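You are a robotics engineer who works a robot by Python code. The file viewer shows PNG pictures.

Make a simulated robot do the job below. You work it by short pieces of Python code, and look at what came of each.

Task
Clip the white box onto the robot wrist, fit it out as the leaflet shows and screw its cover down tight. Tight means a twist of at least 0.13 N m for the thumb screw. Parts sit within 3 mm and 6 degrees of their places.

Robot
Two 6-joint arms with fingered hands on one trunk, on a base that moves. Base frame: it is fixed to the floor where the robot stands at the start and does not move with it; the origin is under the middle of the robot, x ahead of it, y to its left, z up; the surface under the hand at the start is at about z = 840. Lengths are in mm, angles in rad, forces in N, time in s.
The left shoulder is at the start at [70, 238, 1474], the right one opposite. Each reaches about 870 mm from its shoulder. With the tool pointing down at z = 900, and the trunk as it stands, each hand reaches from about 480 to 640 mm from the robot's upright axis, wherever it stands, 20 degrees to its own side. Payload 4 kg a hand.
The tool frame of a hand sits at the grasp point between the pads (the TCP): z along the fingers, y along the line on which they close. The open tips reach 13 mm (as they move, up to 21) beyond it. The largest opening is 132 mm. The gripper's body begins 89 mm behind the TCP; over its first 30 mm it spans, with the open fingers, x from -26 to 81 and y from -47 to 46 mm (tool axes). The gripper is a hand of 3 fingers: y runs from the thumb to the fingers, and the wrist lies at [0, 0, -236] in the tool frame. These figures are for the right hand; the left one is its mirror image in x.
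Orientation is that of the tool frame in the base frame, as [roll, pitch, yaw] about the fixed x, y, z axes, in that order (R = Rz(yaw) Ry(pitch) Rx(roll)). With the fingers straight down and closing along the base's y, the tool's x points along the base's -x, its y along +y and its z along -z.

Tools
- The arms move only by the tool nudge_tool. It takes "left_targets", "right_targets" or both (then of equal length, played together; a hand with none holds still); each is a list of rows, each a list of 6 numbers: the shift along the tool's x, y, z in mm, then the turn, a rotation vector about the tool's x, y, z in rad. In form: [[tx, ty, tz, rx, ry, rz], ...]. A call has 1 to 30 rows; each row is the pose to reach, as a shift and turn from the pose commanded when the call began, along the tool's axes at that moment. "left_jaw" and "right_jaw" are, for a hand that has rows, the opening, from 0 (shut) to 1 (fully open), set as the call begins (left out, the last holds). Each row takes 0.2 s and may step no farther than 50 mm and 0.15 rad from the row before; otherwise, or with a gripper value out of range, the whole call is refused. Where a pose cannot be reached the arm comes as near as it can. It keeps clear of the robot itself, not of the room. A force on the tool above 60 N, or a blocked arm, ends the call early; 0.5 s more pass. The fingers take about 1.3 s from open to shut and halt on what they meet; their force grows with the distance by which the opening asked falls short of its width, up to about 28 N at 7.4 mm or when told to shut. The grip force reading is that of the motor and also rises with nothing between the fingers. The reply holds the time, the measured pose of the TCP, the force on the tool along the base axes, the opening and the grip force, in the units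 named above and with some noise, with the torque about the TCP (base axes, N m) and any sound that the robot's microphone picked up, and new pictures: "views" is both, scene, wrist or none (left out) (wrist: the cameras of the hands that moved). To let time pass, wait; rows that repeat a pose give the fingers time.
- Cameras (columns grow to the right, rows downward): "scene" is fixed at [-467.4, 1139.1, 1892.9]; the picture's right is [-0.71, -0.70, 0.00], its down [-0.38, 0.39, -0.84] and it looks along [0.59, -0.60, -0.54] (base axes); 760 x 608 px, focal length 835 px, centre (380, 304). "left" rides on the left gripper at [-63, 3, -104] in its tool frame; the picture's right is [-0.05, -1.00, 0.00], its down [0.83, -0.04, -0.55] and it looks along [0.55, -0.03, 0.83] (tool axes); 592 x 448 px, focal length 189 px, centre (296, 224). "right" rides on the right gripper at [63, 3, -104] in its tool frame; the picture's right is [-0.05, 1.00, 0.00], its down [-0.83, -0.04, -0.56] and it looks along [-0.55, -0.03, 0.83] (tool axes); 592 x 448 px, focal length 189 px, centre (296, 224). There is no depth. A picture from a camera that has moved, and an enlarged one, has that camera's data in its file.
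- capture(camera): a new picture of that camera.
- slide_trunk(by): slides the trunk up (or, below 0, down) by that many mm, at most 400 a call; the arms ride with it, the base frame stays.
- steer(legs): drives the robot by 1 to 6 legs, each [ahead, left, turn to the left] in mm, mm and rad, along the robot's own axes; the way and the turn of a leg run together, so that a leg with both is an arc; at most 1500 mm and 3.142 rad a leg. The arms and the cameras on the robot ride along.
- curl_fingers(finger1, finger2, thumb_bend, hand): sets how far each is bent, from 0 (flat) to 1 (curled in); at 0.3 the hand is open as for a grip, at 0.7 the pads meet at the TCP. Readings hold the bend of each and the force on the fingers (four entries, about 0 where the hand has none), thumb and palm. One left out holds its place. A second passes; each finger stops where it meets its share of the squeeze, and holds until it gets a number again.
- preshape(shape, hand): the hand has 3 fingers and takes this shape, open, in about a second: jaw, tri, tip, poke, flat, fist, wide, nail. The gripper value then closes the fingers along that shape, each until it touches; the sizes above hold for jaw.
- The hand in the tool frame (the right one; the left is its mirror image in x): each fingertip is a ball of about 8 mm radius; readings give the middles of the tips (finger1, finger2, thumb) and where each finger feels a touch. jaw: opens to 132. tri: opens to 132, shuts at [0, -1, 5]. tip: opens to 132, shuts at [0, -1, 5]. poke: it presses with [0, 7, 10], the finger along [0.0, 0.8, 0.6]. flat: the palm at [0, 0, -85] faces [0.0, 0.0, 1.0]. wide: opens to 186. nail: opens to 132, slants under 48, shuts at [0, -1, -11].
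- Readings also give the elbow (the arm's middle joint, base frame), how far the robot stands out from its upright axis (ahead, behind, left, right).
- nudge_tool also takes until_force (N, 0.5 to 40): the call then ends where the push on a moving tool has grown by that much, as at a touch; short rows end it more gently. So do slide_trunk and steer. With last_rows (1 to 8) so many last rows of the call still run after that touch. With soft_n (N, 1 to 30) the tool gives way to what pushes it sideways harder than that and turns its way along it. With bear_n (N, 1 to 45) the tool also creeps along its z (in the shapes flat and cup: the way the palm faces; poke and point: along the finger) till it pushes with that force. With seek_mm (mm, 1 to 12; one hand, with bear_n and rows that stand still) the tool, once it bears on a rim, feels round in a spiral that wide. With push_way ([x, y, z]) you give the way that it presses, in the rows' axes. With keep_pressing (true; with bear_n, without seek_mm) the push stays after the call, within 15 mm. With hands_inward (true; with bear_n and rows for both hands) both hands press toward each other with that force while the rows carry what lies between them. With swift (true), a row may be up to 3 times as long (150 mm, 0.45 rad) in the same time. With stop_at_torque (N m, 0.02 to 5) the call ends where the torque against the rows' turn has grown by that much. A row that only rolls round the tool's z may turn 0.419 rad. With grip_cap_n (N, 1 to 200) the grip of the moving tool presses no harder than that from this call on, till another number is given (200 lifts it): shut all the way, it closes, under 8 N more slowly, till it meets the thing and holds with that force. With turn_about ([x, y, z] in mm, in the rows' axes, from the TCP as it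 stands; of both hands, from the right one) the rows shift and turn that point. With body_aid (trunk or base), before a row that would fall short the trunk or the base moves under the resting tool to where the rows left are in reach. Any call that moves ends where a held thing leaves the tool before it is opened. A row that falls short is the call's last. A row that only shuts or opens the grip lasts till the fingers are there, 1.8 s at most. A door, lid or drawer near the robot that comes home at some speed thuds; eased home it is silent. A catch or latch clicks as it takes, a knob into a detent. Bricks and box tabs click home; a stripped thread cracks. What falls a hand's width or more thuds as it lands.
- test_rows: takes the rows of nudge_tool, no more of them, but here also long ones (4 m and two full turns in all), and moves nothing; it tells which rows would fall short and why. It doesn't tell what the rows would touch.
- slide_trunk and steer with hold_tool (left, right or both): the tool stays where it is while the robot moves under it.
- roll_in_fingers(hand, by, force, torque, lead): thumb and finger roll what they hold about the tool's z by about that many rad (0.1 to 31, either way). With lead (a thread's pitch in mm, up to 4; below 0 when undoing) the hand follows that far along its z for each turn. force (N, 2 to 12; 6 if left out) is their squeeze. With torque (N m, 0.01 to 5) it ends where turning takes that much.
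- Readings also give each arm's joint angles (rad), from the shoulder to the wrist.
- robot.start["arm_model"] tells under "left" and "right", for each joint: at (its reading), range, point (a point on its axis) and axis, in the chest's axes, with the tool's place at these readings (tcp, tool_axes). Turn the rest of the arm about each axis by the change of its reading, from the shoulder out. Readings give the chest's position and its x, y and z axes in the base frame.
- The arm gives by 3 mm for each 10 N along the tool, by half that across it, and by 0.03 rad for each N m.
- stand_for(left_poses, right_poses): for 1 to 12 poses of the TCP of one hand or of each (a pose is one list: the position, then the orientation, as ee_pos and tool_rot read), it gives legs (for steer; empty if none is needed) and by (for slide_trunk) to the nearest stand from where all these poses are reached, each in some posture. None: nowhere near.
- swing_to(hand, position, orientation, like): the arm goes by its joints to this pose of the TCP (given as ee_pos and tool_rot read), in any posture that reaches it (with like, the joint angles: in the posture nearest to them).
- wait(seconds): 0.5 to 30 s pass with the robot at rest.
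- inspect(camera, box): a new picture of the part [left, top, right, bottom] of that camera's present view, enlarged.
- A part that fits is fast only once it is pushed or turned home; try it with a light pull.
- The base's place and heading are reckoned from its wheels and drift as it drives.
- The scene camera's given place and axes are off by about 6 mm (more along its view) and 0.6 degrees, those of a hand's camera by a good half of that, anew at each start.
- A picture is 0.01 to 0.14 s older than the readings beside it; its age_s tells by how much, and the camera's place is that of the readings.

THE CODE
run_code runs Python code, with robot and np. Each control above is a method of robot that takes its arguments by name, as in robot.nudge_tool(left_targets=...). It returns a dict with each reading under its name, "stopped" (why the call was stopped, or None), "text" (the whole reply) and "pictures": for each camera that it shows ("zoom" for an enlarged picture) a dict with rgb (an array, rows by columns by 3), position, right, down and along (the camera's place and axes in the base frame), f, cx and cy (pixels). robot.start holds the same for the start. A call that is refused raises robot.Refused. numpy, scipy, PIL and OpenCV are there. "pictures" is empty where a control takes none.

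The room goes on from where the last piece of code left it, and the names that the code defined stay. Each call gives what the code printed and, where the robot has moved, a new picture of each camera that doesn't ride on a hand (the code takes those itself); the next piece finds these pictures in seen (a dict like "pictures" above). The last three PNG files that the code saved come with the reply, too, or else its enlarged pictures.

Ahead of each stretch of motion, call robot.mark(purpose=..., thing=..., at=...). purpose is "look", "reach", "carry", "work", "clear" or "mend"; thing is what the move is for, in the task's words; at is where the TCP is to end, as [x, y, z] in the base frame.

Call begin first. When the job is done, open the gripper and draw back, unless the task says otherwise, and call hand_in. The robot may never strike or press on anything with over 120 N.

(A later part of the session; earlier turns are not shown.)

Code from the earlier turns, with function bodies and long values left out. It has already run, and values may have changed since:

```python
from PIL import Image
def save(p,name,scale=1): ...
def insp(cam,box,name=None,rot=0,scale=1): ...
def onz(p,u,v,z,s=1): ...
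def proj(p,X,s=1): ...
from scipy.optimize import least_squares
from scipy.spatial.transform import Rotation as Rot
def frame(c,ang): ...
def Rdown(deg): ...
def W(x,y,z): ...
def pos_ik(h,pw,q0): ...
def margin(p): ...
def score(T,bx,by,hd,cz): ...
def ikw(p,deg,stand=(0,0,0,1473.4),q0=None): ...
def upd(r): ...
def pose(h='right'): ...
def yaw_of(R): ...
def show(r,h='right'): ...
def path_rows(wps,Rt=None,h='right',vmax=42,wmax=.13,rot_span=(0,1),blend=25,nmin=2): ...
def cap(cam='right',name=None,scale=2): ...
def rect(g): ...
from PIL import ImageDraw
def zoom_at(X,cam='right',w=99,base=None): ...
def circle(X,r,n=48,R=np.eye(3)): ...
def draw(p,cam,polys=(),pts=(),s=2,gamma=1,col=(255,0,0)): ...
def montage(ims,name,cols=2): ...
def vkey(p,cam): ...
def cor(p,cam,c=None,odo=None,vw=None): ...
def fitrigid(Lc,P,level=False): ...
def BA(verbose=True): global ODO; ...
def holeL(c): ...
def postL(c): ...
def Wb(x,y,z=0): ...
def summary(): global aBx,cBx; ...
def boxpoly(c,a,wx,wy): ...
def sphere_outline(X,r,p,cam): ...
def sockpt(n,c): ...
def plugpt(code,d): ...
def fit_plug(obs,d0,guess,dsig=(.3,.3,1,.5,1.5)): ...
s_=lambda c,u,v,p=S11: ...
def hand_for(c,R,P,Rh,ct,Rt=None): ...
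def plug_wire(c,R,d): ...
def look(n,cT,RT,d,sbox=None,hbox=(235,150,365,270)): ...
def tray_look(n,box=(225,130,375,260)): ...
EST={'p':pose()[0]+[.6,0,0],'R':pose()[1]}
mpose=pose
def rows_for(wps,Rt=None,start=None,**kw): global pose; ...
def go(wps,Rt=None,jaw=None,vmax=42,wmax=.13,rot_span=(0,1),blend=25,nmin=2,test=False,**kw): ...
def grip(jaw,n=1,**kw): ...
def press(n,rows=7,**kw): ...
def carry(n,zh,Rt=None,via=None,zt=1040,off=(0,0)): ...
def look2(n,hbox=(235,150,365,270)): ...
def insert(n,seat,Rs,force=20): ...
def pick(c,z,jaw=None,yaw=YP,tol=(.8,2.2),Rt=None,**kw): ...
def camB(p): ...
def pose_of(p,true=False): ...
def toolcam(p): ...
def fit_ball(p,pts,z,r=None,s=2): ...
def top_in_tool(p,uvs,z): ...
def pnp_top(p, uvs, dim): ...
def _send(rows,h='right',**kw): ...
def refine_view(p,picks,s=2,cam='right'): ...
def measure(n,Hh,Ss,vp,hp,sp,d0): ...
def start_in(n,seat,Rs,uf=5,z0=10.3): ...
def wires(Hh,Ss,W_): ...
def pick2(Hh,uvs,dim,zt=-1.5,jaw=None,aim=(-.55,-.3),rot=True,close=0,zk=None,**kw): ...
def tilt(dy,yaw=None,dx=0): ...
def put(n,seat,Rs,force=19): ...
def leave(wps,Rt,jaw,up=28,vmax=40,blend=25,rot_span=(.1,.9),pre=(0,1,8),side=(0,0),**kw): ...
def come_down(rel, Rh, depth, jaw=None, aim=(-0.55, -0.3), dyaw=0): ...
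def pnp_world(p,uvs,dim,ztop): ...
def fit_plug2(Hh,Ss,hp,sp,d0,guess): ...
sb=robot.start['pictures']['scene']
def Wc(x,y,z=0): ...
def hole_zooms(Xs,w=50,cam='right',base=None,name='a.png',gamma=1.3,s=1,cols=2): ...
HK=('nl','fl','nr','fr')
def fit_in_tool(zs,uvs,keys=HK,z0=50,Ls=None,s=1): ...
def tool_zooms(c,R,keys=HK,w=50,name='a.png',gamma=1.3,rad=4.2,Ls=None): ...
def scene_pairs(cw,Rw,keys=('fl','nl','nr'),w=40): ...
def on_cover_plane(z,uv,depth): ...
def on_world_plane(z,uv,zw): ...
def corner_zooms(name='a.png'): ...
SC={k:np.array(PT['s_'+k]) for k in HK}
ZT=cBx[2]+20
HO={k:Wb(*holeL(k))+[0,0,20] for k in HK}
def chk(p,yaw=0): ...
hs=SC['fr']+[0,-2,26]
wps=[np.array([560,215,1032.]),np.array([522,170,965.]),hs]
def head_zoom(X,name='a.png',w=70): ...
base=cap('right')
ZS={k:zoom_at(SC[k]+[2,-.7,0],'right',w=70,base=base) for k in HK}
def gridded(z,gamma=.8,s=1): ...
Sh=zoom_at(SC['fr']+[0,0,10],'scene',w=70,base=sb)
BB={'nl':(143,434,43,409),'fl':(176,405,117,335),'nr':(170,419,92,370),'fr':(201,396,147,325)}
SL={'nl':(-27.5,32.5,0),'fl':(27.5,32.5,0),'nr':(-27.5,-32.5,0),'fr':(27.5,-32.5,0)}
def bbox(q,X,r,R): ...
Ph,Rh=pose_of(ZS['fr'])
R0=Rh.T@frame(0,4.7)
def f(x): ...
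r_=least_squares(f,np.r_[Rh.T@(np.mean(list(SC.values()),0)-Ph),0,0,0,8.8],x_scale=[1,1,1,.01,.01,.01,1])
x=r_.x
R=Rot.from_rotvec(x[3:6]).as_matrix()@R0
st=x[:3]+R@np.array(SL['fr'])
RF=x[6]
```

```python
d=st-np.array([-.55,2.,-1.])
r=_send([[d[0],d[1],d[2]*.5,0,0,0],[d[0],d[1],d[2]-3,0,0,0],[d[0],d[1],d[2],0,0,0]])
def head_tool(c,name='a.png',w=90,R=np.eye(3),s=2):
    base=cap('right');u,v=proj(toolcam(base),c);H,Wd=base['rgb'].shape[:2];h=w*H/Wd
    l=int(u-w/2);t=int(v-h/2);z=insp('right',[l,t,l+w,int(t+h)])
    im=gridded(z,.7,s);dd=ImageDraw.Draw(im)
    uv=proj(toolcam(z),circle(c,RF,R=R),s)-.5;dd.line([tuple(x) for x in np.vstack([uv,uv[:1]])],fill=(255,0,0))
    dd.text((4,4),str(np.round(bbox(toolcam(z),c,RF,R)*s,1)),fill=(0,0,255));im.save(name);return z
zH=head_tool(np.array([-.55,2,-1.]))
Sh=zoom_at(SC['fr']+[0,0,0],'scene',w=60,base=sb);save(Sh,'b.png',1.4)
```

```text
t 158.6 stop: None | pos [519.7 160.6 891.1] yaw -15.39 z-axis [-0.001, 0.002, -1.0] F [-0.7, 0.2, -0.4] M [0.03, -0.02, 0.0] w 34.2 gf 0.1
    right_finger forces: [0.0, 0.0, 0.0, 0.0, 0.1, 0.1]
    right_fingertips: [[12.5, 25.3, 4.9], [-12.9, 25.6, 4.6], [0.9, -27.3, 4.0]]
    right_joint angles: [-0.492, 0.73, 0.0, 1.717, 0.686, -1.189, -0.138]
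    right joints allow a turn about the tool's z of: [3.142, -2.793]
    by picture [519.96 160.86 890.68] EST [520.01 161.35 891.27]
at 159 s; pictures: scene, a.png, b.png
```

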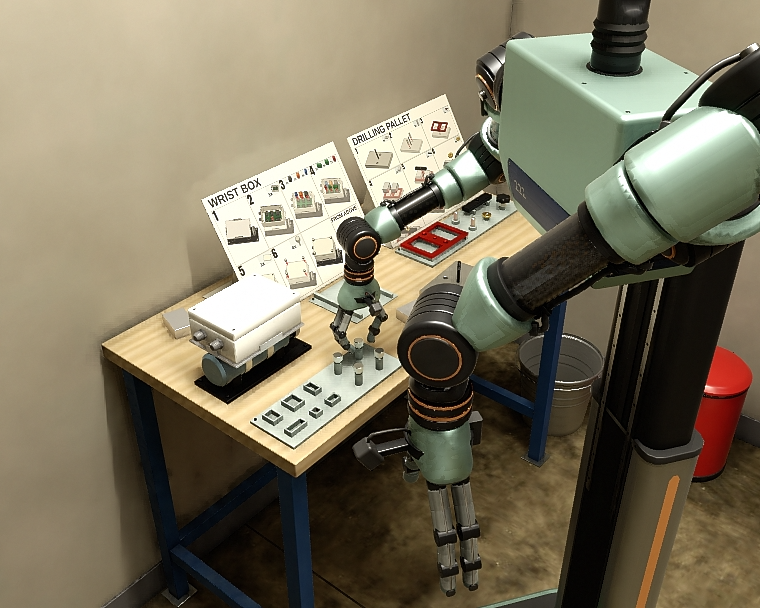

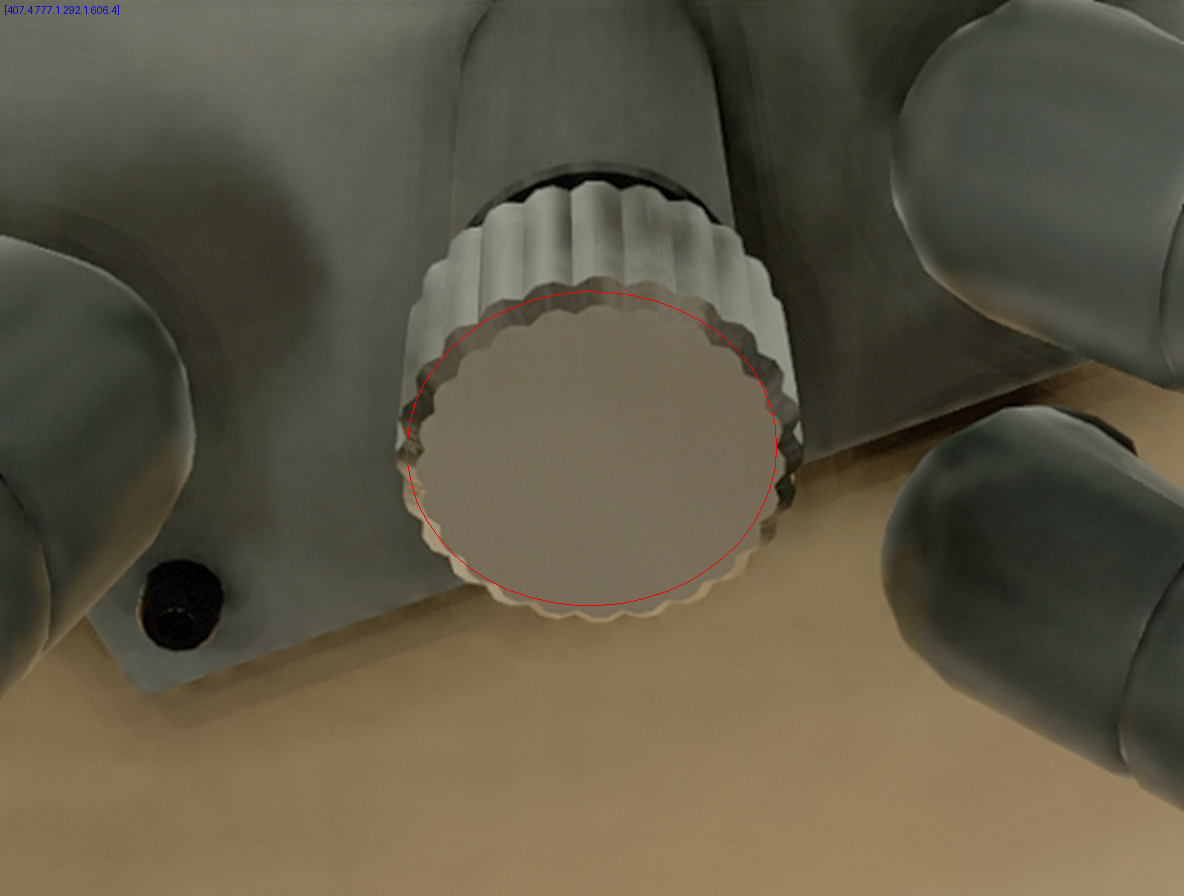

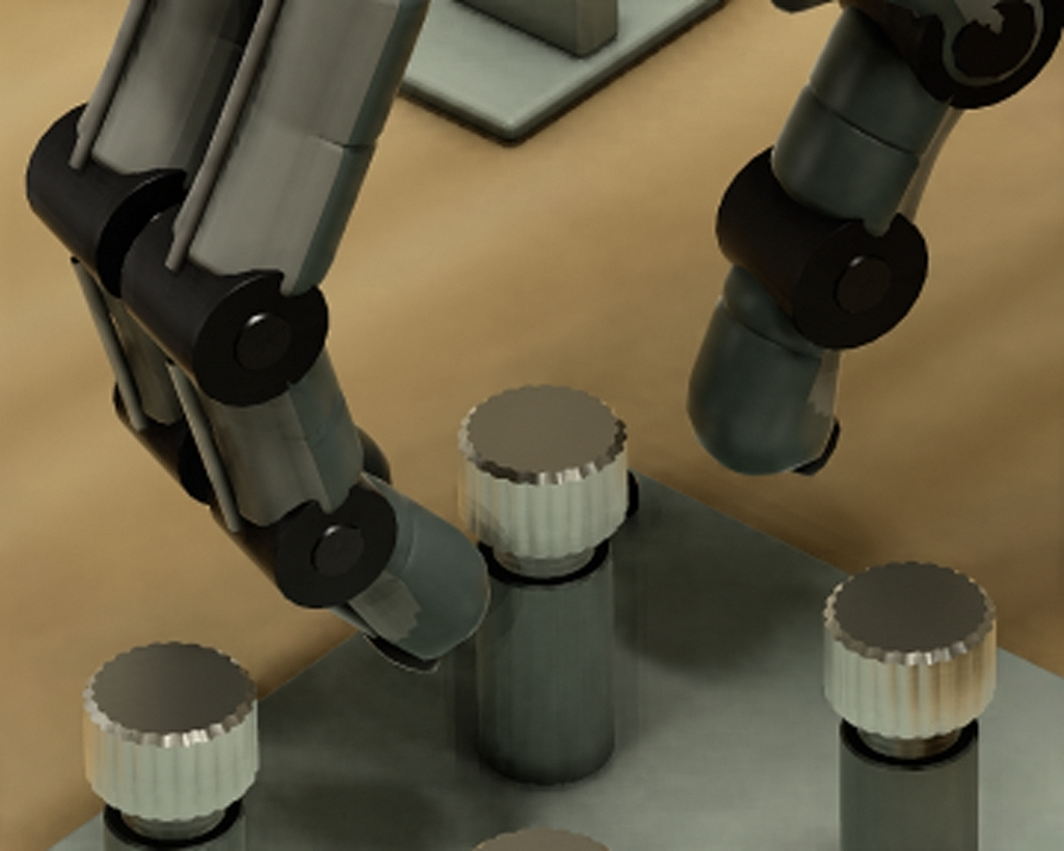

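```python
r=grip(0,grip_cap_n=12)
zH=head_tool(np.array([-.55,2,-1.]))
Sh=zoom_at(SC['fr']+[0,0,0],'scene',w=60,base=sb);save(Sh,'b.png',1.4)
```

```text
t 160.3 stop: None | pos [519.7 160.5 891. ] yaw -15.39 z-axis [-0.001, 0.002, -1.0] F [-0.4, -0.7, 0.8] M [-0.02, -0.02, 0.0] w 11.1 gf 11.7
    right_mean force: [0.09, 0.06, 0.25]
    right_finger forces: [6.5, 4.7, 0.0, 0.0, 10.4, 0.0]
    right_fingertips: [[12.4, 14.9, 5.9], [-12.8, 14.3, 4.8], [-0.6, -12.0, 2.8]]
    right_touch: [[8.4, 10.6, 5.4], [-7.2, 9.9, 5.3], [1.7, -5.9, 4.1]]
    right_joint angles: [-0.492, 0.73, 0.0, 1.717, 0.686, -1.189, -0.138]
    right joints allow a turn about the tool's z of: [3.142, -2.793]
    by picture [519.96 160.69 890.49] EST [520.01 161.35 891.27]
at 160 s; pictures: scene, a.png, b.png
```

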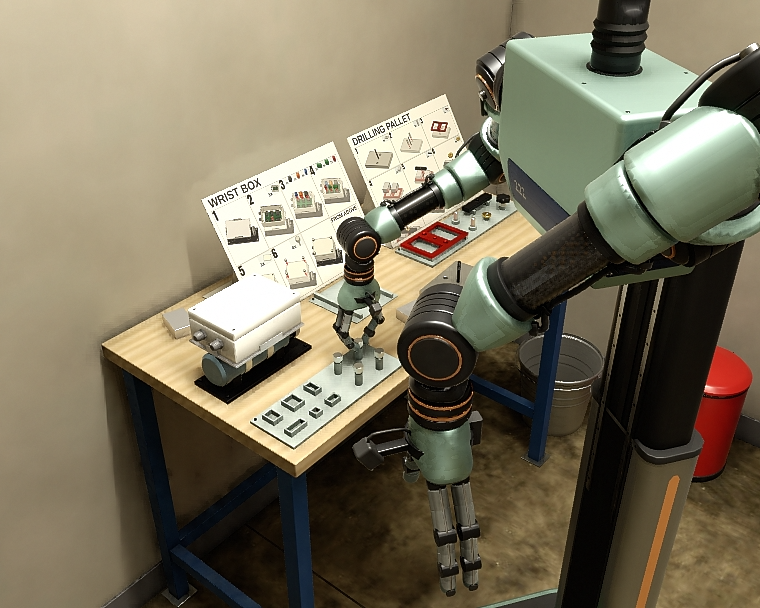

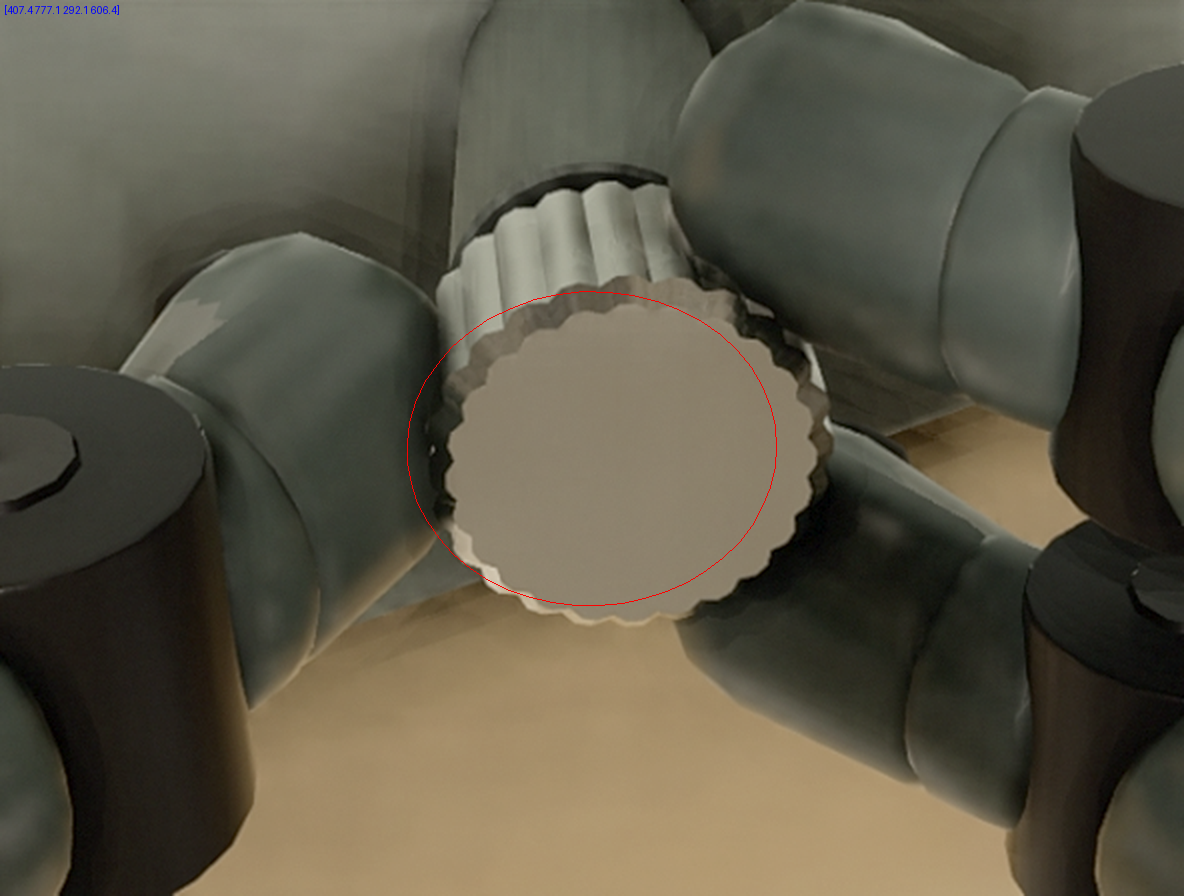

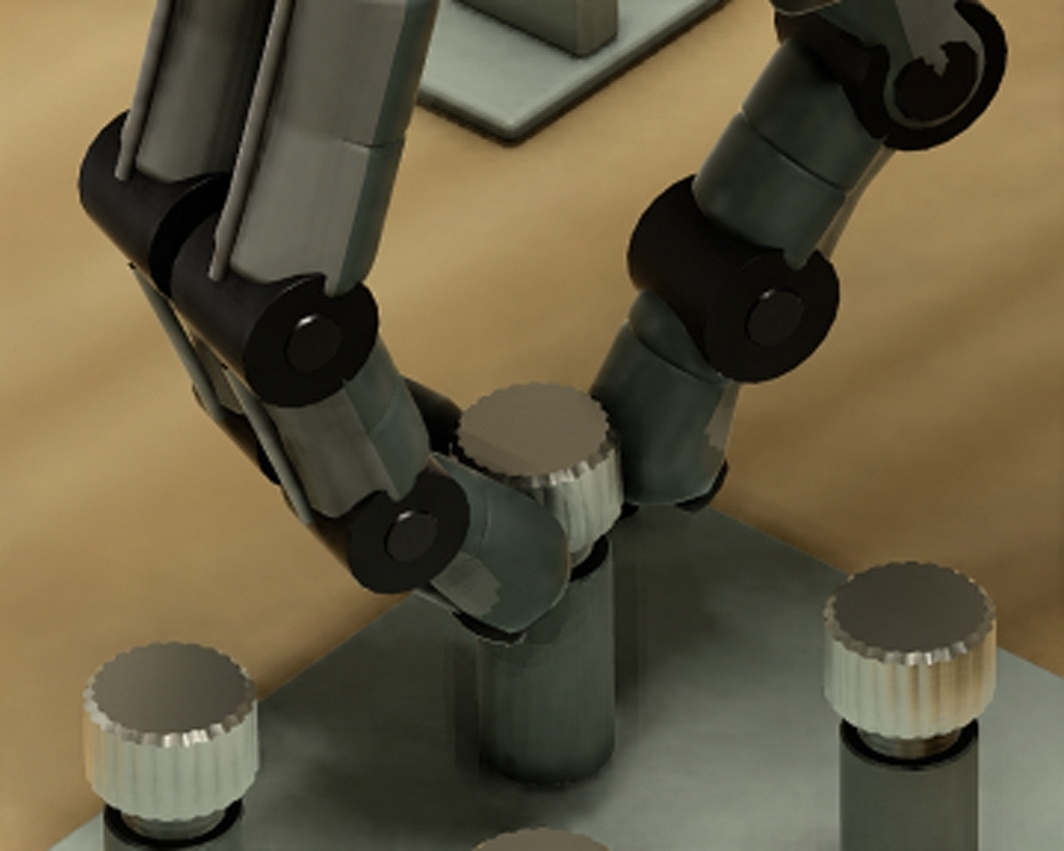

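```python
def carry_screw(k,yaw,mids,hz=57,off=(0,3.9),test=False):
    Rt=Rdown(yaw);hv=HO[k]+[0,0,hz]-Rt@np.array([off[0],off[1],0]);p0=EST['p'].copy()
    robot.mark(purpose='carry',thing='thumb screw',at=[round(float(v)) for v in HO[k]+[0,0,22]])
    rows=[np.r_[np.array([0,0,z])@EST['R'],0,0,0] for z in (7,20,36)]
    rows+=rows_for([p0+[0,0,62]]+[np.array(m,float) for m in mids]+[hv],Rt,start=p0+[0,0,36],vmax=38,blend=30,rot_span=(0,.95))
    t=robot.test_rows(right_targets=[list(map(float,x)) for x in rows])['text'].split('\n')[0];print(len(rows),t)
    print(np.round([EST['p']+EST['R']@np.array(x[:3]) for x in rows],0).tolist())
    if test or 'every row' not in t: return
    return _send(rows)
r=carry_screw('fr',56,[[590,195,1055],[670,235,1066]])
cap('right','c.png')
zH=head_tool(np.array([-.55,3.9,-1.]),w=110)
Sh=zoom_at(HO['fr']+[0,0,28],'scene',w=60,base=sb);draw(Sh,'scene',[circle(HO['fr'],4.2)],s=1.5).save('b.png')
```

```text
16 right hand would fall short: row 9 (row 9: the arm can't take that pose from this posture; short by 14.0 mm and 0.052 rad; another posture of the arm reaches the last pose; with body_aid the robot looks for a place from which the rows are in reach)
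[[520.0, 161.0, 898.0], [520.0, 161.0, 911.0], [520.0, 161.0, 927.0], [520.0, 161.0, 933.0], [521.0, 162.0, 950.0], [534.0, 168.0, 973.0], [549.0, 175.0, 996.0], [565.0, 183.0, 1018.0], [581.0, 191.0, 1040.0], [603.0, 201.0, 1055.0], [628.0, 214.0, 1060.0], [653.0, 227.0, 1063.0], [679.0, 239.0, 1065.0], [704.0, 250.0, 1063.0], [719.0, 257.0, 1062.0], [725.0, 259.0, 1062.0]]
at 160 s; pictures: scene, c.png, a.png, b.png
```

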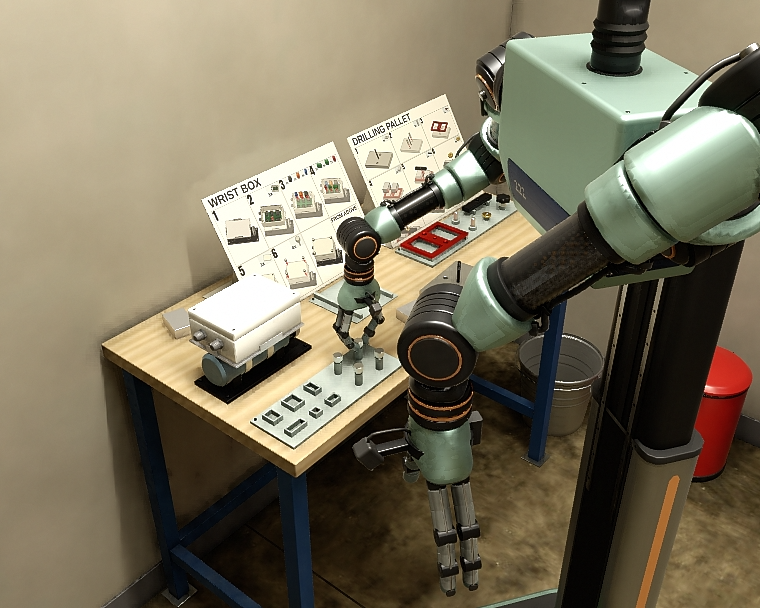

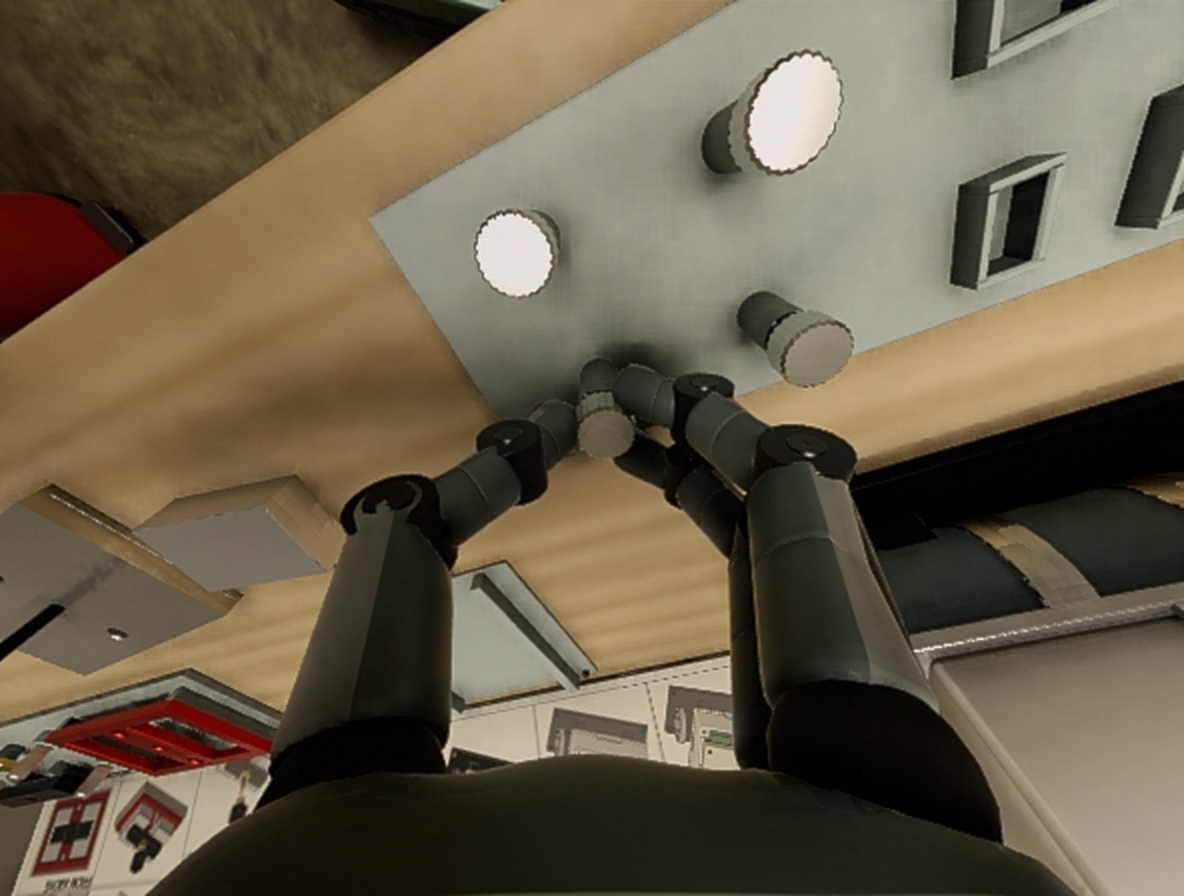

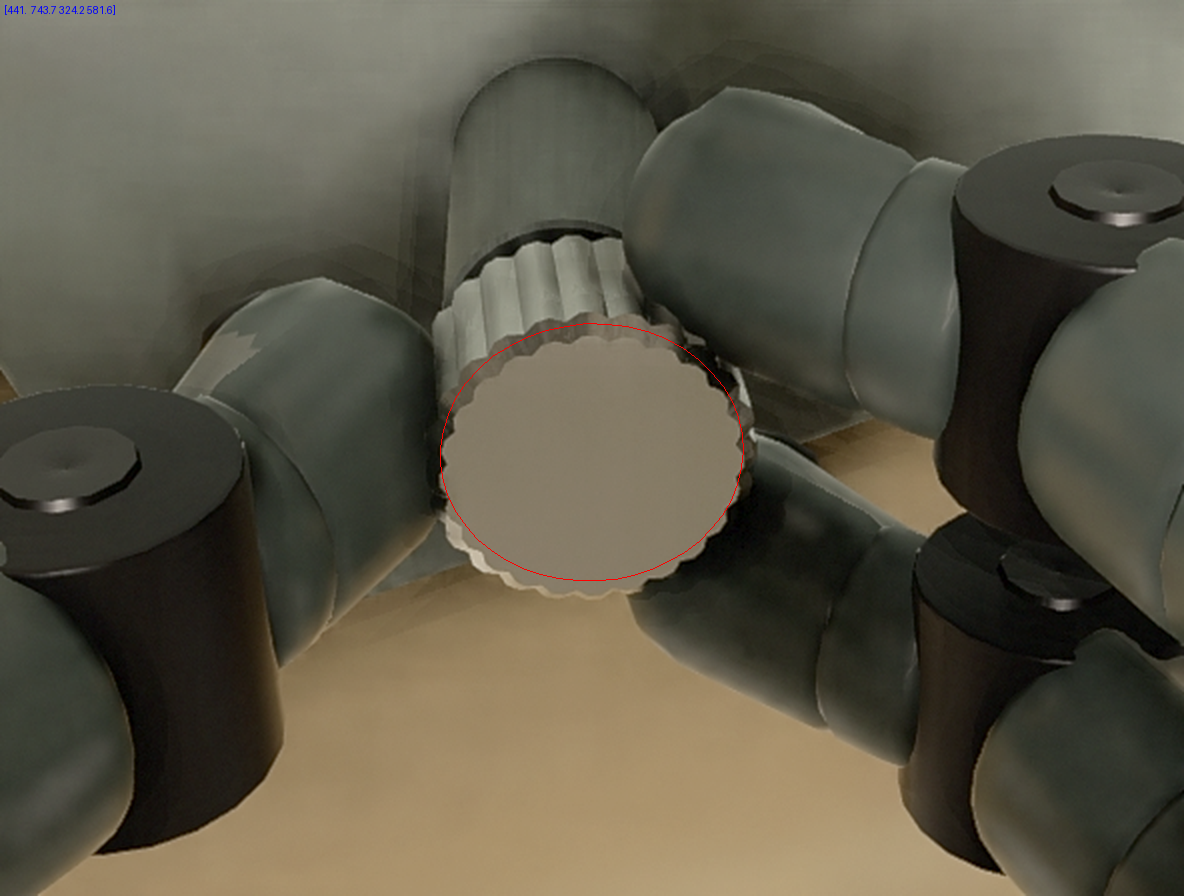

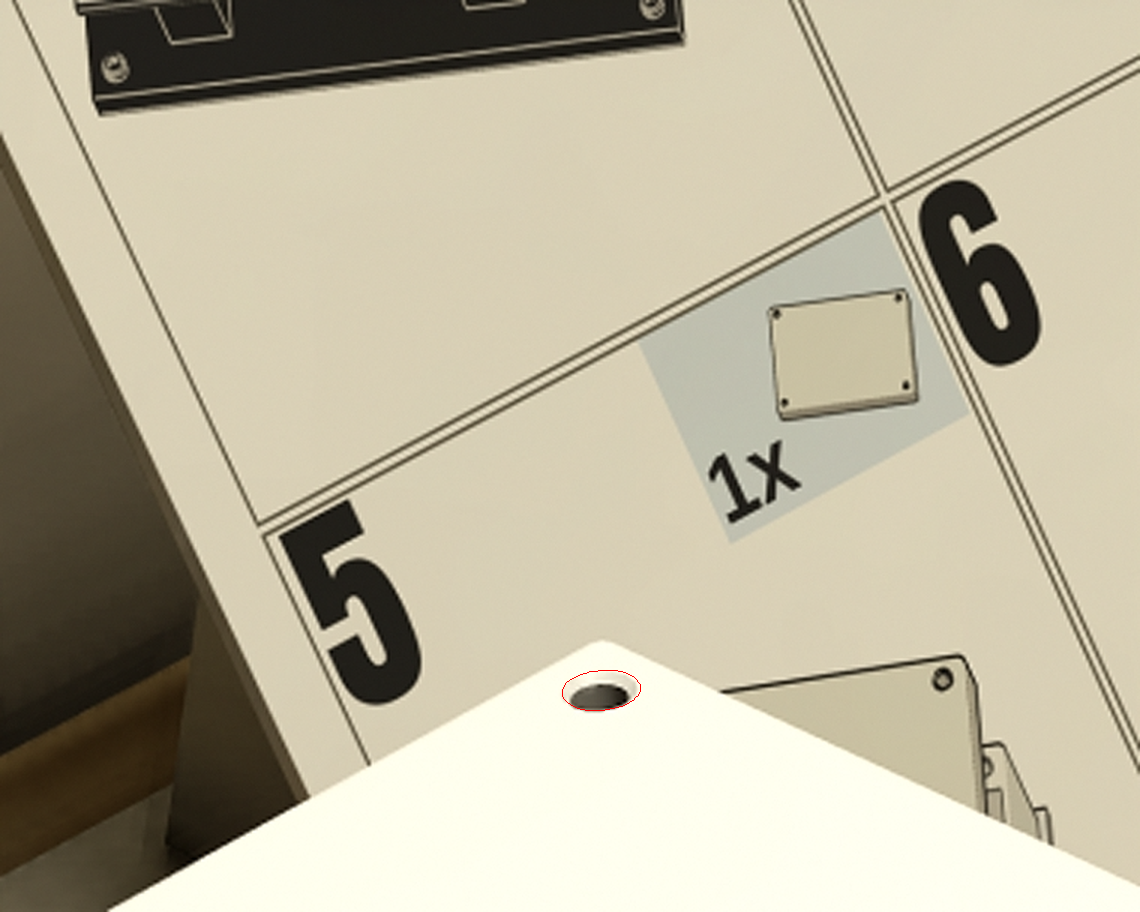

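```python
r=carry_screw('fr',56,[[610,212,1030],[672,230,1066]])
if r:
    cap('right','c.png')
    zH=head_tool(np.array([-.55,3.9,-1.]),w=110)
    Sh=zoom_at(HO['fr']+[0,0,28],'scene',w=60,base=sb);draw(Sh,'scene',[circle(HO['fr'],4.2)],s=1.5).save('b.png')
```

```text
16 every row is in reach
[[520.0, 161.0, 898.0], [520.0, 161.0, 911.0], [520.0, 161.0, 927.0], [520.0, 161.0, 933.0], [521.0, 162.0, 949.0], [536.0, 171.0, 967.0], [555.0, 181.0, 983.0], [574.0, 192.0, 1000.0], [593.0, 202.0, 1016.0], [614.0, 212.0, 1031.0], [636.0, 219.0, 1045.0], [659.0, 226.0, 1057.0], [683.0, 237.0, 1064.0], [706.0, 249.0, 1063.0], [720.0, 256.0, 1062.0], [725.0, 259.0, 1062.0]]
t 164.0 stop: None | pos [ 724.5  259.3 1063.1] yaw 56.30 z-axis [0.005, 0.001, -1.0] F [-0.1, -1.5, -0.1] M [0.01, 0.02, 0.02] w 10.1 gf 12.1
    right_finger forces: [6.4, 5.0, 0.0, 0.0, 10.0, 0.0]
    right_fingertips: [[12.4, 14.9, 5.9], [-12.8, 14.3, 4.8], [-1.4, -12.0, 3.8]]
    right_touch: [[8.8, 10.1, 5.1], [-6.9, 9.8, 4.9], [1.1, -6.5, 3.9]]
    right_joint angles: [0.241, 0.876, 0.0, 1.306, 0.843, -1.634, -1.7]
    right joints allow a turn about the tool's z of: [4.712, -1.222]
    by picture [ 723.95  259.99 1063.02] EST [ 724.35  259.39 1062.6 ]
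at 164 s; pictures: scene, c.png, a.png, b.png
```

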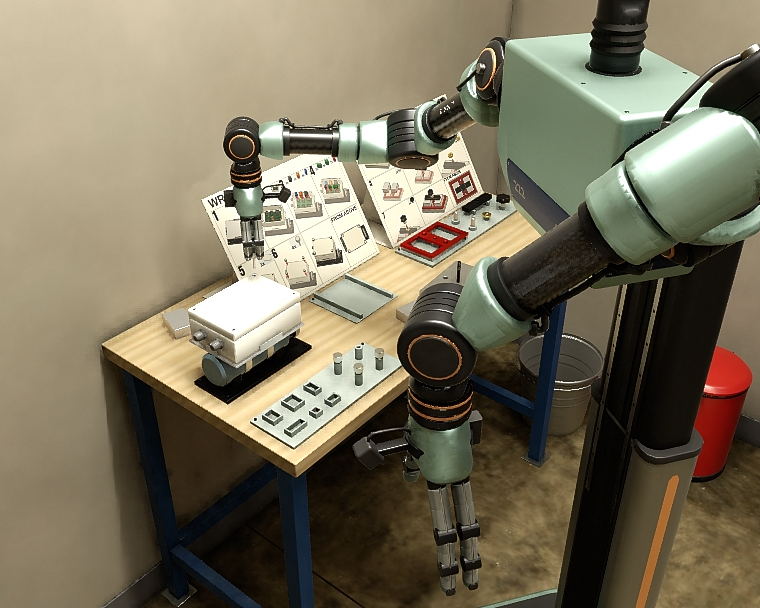

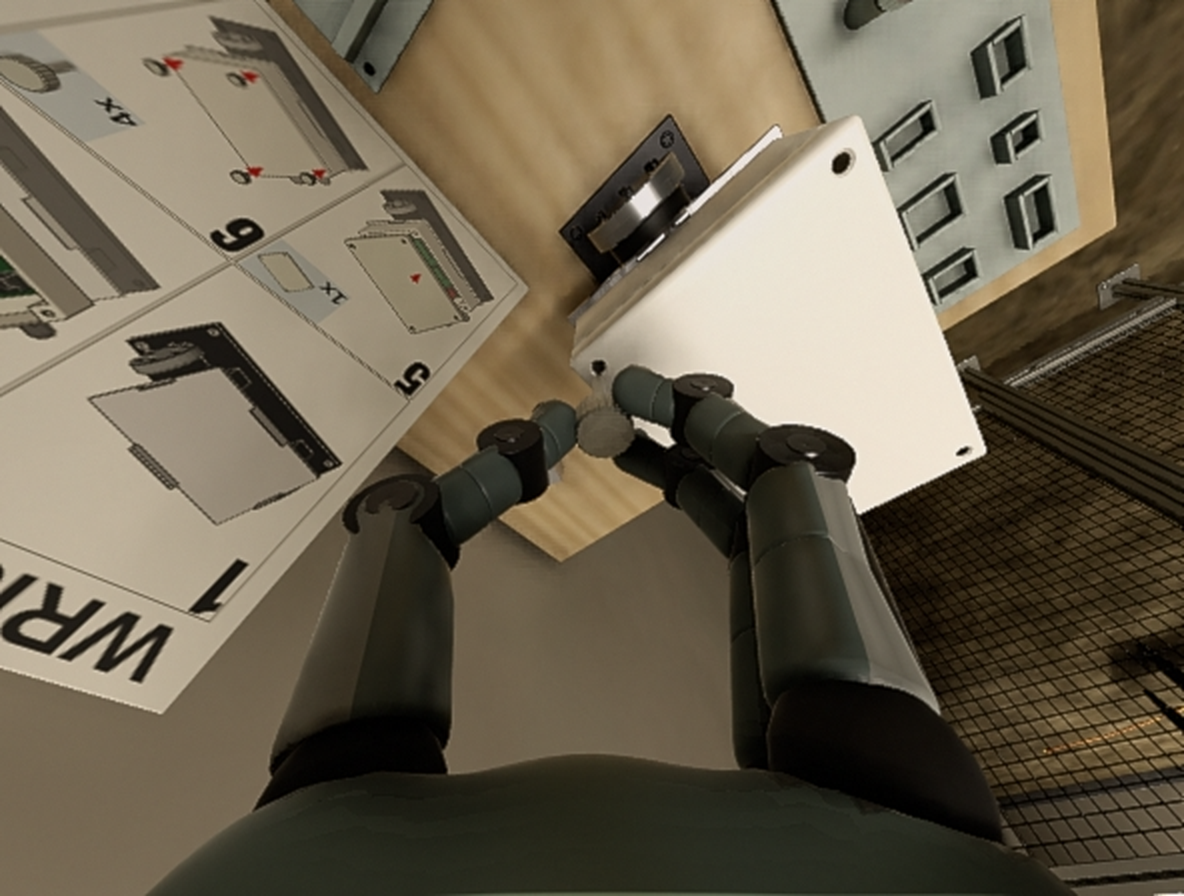

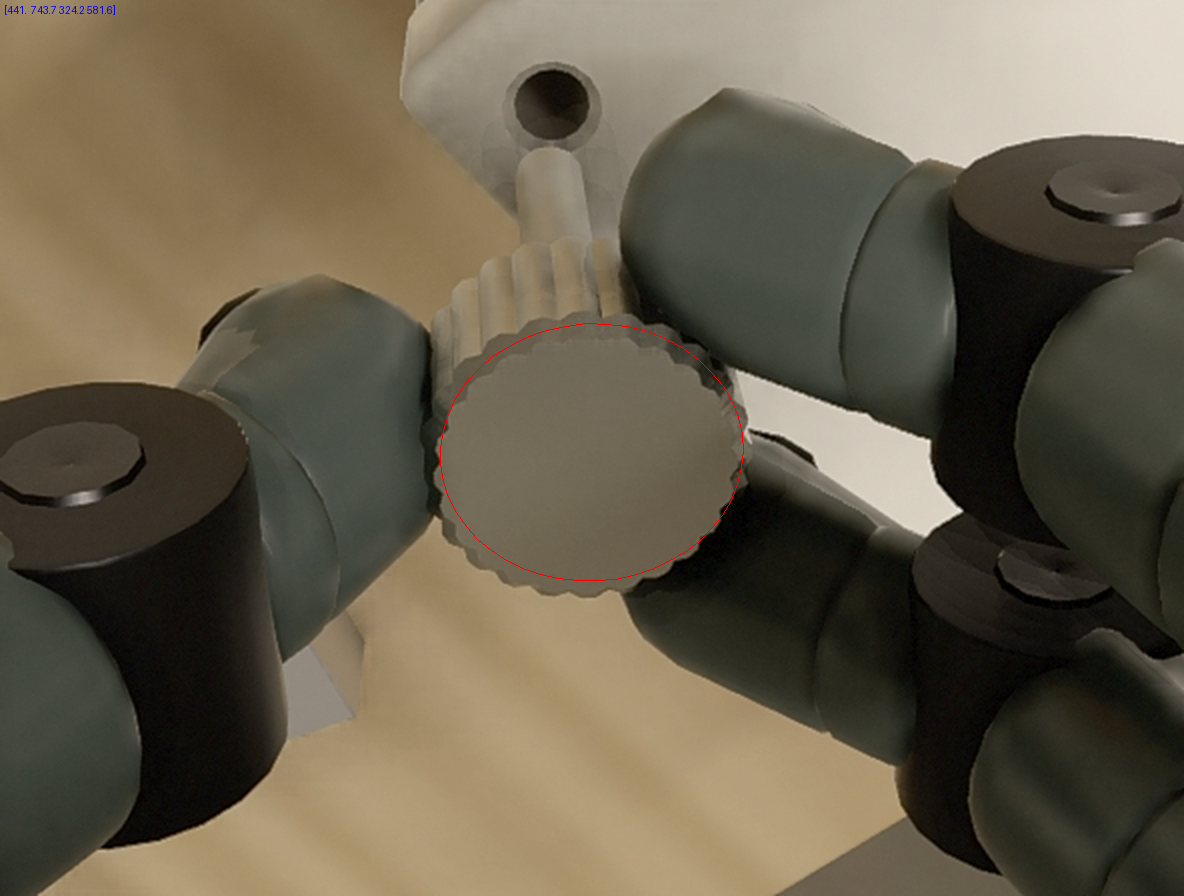

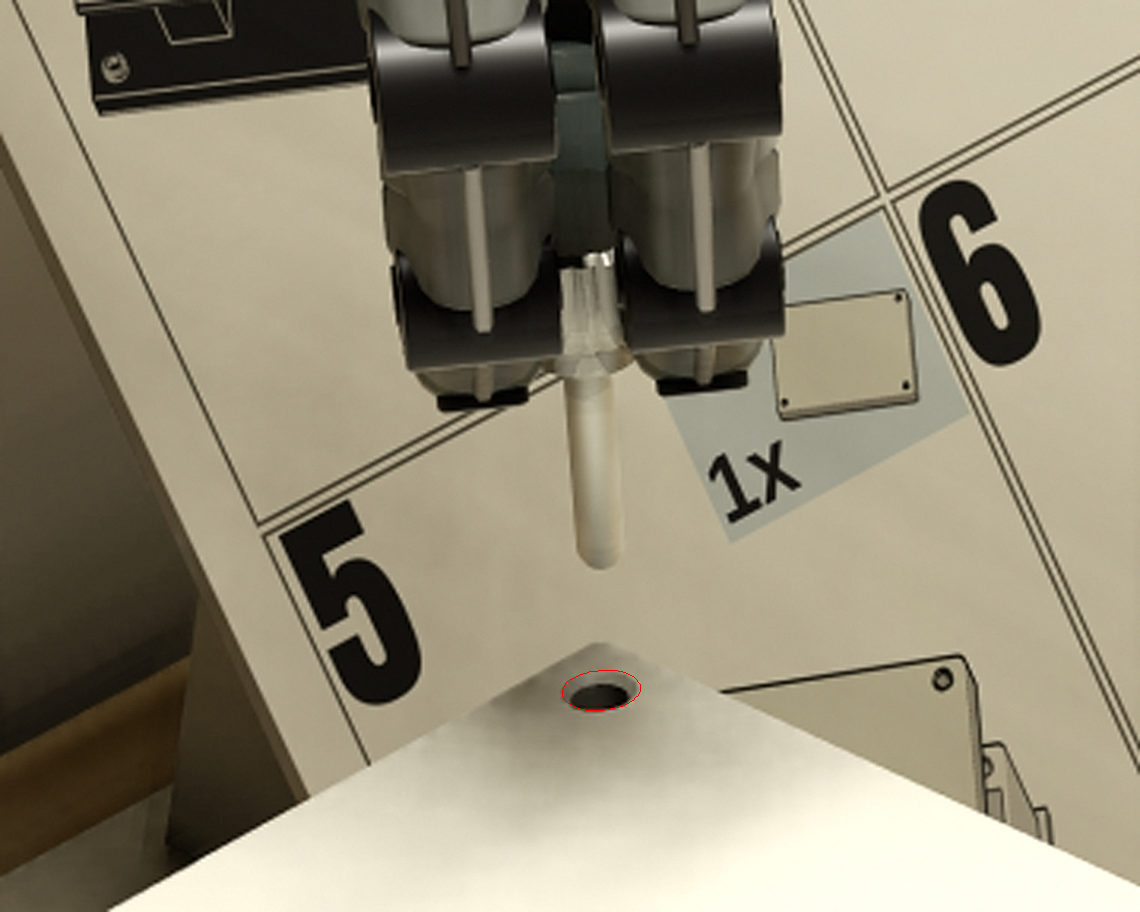

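```python
def fit_screw(zH,Sh,k,hb,h_tip,h_hole,s_top,s_tip,s_hole,Lfix=None,sh=2,ss=1.5):
    Ph,Rh=pose_of(zH);Ph=(Ph+mpose()[0])/2;Rh=Rh@Rot.from_rotvec(.5*Rot.from_matrix(Rh.T@mpose()[1]).as_rotvec()).as_matrix()
    qh=toolcam(zH);qs=cor(Sh,'scene');Hw=onz(qs,s_hole[0],s_hole[1],ZT,ss)
    def parts(x):
        c,t,ho=x[:3],x[3:6],x[6:9];a=(t-c)/np.linalg.norm(t-c)
        R=Rot.from_rotvec(np.cross([0,0,1],a)).as_matrix();W=lambda X:Hw+Rh@(X-ho);return c,t,ho,a,R,W
    def f(x):
        c,t,ho,a,R,W=parts(x)
        A=proj(qs,W(c+a*10),ss);B=proj(qs,W(t),ss);n=np.array([-(B-A)[1],(B-A)[0]]);n/=np.linalg.norm(n)
        res=np.r_[(bbox(qh,c,RF,R)*sh-hb)/2.,(proj(qh,t,sh)-h_tip)/[1.5,3],(proj(qh,ho,sh)-h_hole)/1.2,(B-s_tip)/[1,1.5],(np.array(s_top)-A)@n/1.,((Rh@ho)[2]-(ZT-Ph[2]))/.8]
        if Lfix: res=np.r_[res,(np.linalg.norm(t-c)-Lfix)/.2]
        return res
    r=least_squares(f,np.r_[-.5,3.9,-1,-.5,3,42,Rh.T@(HO[k]-Ph)]);c,t,ho,a,R,W=parts(r.x)
    up=Rh.T@[0,0,-1]
    print('head',c,'tip ball',t,'len',np.linalg.norm(t-c),'hole',ho,'axis deg',np.degrees(a[:2]),'vertical in tool',np.degrees(up[:2]),'res',np.round(r.fun,1),'Hw',Hw-HO[k])
    return c,t,ho,a,up
c_,t_,ho_,a_,dn_=fit_screw(zH,Sh,'fr',(434,735,338,595),(550,180),(552,108.5),(588.5,380),(599,547),(599.5,691))
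```

```text
head [-1.14  3.43 -1.49] tip ball [-1.76  1.91 40.98] len 42.50791718960479 hole [-3.16  2.25 58.68] axis deg [-0.84 -2.05] vertical in tool [0.12 0.15] res [-0.3  0.3 -0.6  0.5 -0.1  0.4  0.   0.   0.6  0.1 -0.6 -0.7] Hw [0.17 0.19 0.  ]
at 164 s; pictures: none, as the robot has not moved
```

```python
def insert_rows(c,t,ho,dn,deep=27):
    dn=dn/dn[2];gap=ho[2]-t[2]-2.5
    s1=(ho-dn*(ho[2]-t[2])-t)[:2];s2=(ho-dn*(ho[2]-c[2])-c)[:2];print('gap',gap,s1,s2)
    rows=[]
    for z in (min(4,gap*.4),gap-3,gap+2,gap+7,gap+12,gap+16,gap+19,gap+21,gap+23,gap+25,gap+deep):
        u=np.clip((z-gap-5)/11,0,1);rows.append(np.r_[s1*(1-u)+s2*u+dn[:2]*z,z,0,0,0])
    return rows
r=_send(insert_rows(c_,t_,ho_,dn_),until_force=4)
zH=head_tool(np.array([-1.14,3.43,-1.49]),w=110)
Sh=zoom_at(HO['fr']+[0,0,18],'scene',w=60,base=sb);draw(Sh,'scene',[circle(HO['fr'],4.2)],s=1.5).save('b.png')
```

```text
gap 15.20153912452487 [-1.44  0.3 ] [-2.15 -1.33]
t 166.9 stop: stopped in row 11 (right hand): the force on the tool changed by as much as was asked; the commanded pose now lies on the row's line, as far along as the tool got | pos [ 725.2  259.8 1024.1] yaw 56.30 z-axis [0.005, 0.001, -1.0] F [-1.2, -0.2, 0.4] M [0.0, 0.0, 0.01] w 10.0 gf 12.0
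    right_finger forces: [9.1, 5.4, 0.1, 0.0, 10.6, 0.0]
    right_fingertips: [[12.3, 14.2, 4.8], [-12.5, 12.8, 4.9], [-1.4, -12.0, 3.8]]
    right_touch: [[7.8, 9.7, 5.3], [-7.0, 9.7, 5.4], [1.1, -6.2, 3.3]]
    right_joint angles: [0.258, 0.803, 0.0, 1.201, 0.768, -1.562, -1.758]
    right joints allow a turn about the tool's z of: [4.712, -1.222]
    stopped in row 11 (right hand): the force on the tool changed by as much as was asked; the commanded pose now lies on the row's line, as far along as the tool got
    by picture [ 724.49  260.91 1023.62] EST [ 725.02  260.39 1023.65]
at 167 s; pictures: scene, a.png, b.png
```

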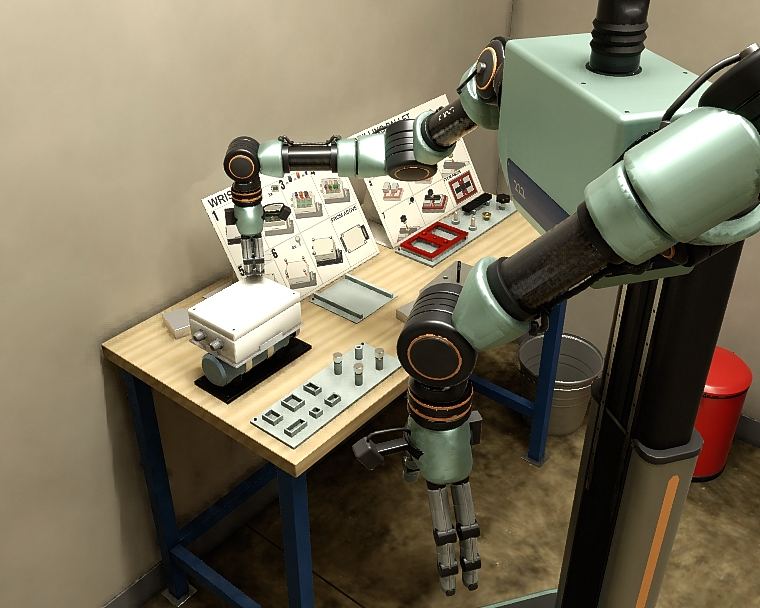

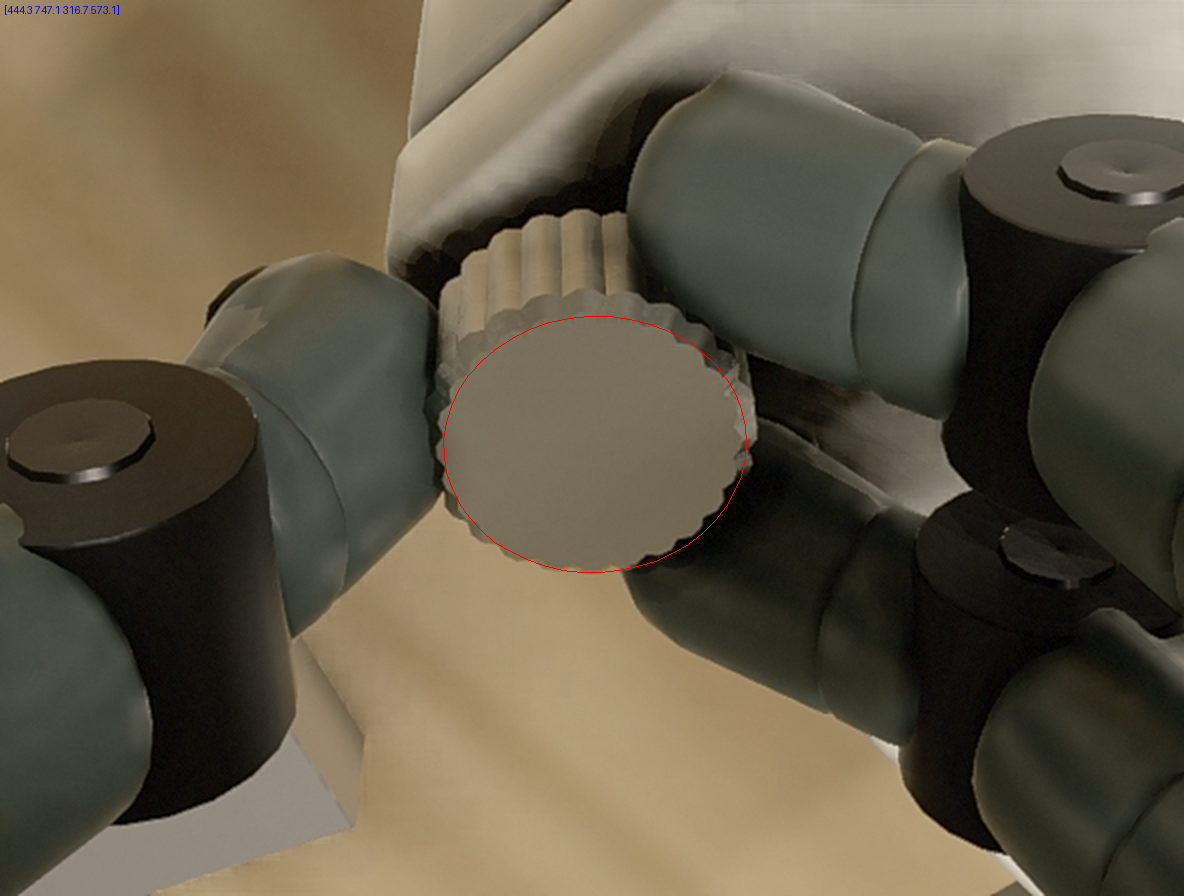

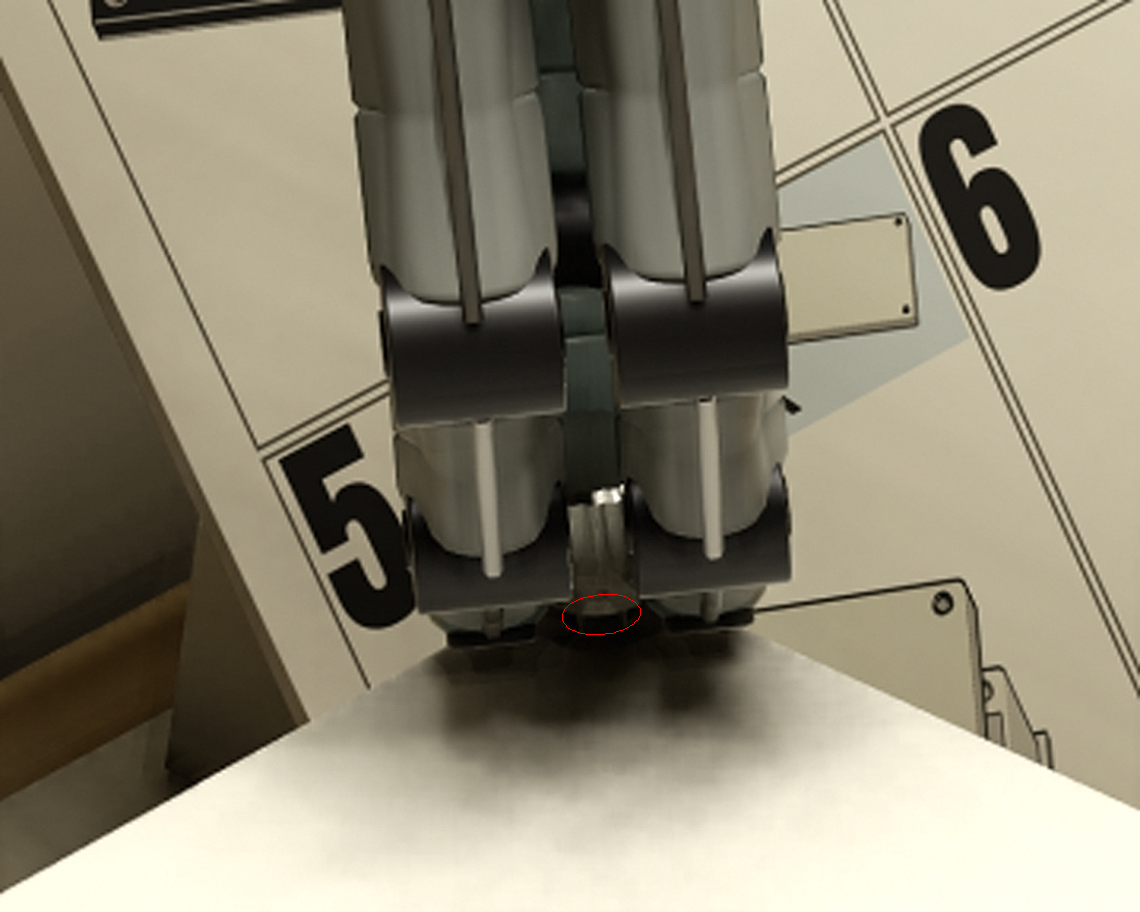

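```python
AX=[0.,3.5,5.]
def turn_rows(ang,step=.41,first=.2):
    s=np.sign(ang);a=[first];n=int(np.ceil((abs(ang)-first)/step));a+=list(np.linspace(first,abs(ang),n+1)[1:])
    return [[0,0,0,0,0,float(s*x)] for x in a]
def raw(rows,**kw):
    r=upd(robot.nudge_tool(right_targets=[list(map(float,x)) for x in rows],**kw))
    pm,Rm_=mpose();F=np.array(r['right_wrist_force']);pp,Rp=pose_of(cap());pm=(pm+pp)/2
    EST['p']=pm-np.array([.15*F[0],.15*F[1],.52*max(F[2],0)]);EST['R']=Rm_
    show(r);print('    by picture',pp);return r
robot.mark(purpose='work',thing='thumb screw',at=[round(float(v)) for v in HO['fr']+[0,0,16]])
try:
    r=raw(turn_rows(4.5),turn_about=AX,bear_n=3,stop_at_torque=.15)
    zH=head_tool(np.array([-1.14,3.43,-1.49]),w=110)
    Sh=zoom_at(HO['fr']+[0,0,18],'scene',w=60,base=sb);draw(Sh,'scene',[circle(HO['fr'],4.2)],s=1.5).save('b.png')
except robot.Refused as e: print('refused',e)
```

```text
t 170.7 stop: None | pos [ 723.8  265.9 1023.3] yaw 158.17 z-axis [-0.001, 0.003, -1.0] F [-3.4, -0.4, 2.8] M [0.0, 0.02, 0.02] w 10.2 gf 11.9
    right_finger forces: [8.2, 6.9, 0.0, 0.0, 10.3, 0.0]
    right_fingertips: [[12.3, 14.2, 4.8], [-12.5, 12.8, 4.9], [-1.4, -12.0, 3.8]]
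    right_touch: [[8.8, 9.6, 4.9], [-6.9, 9.7, 4.6], [0.8, -6.0, 4.4]]
    right_joint angles: [0.272, 0.789, 0.0, 1.192, 0.754, -1.567, 2.745]
    right joints allow a turn about the tool's z of: [0.175, -5.76]
    by picture [ 723.73  267.97 1023.66]
at 171 s; pictures: scene, a.png, b.png
```

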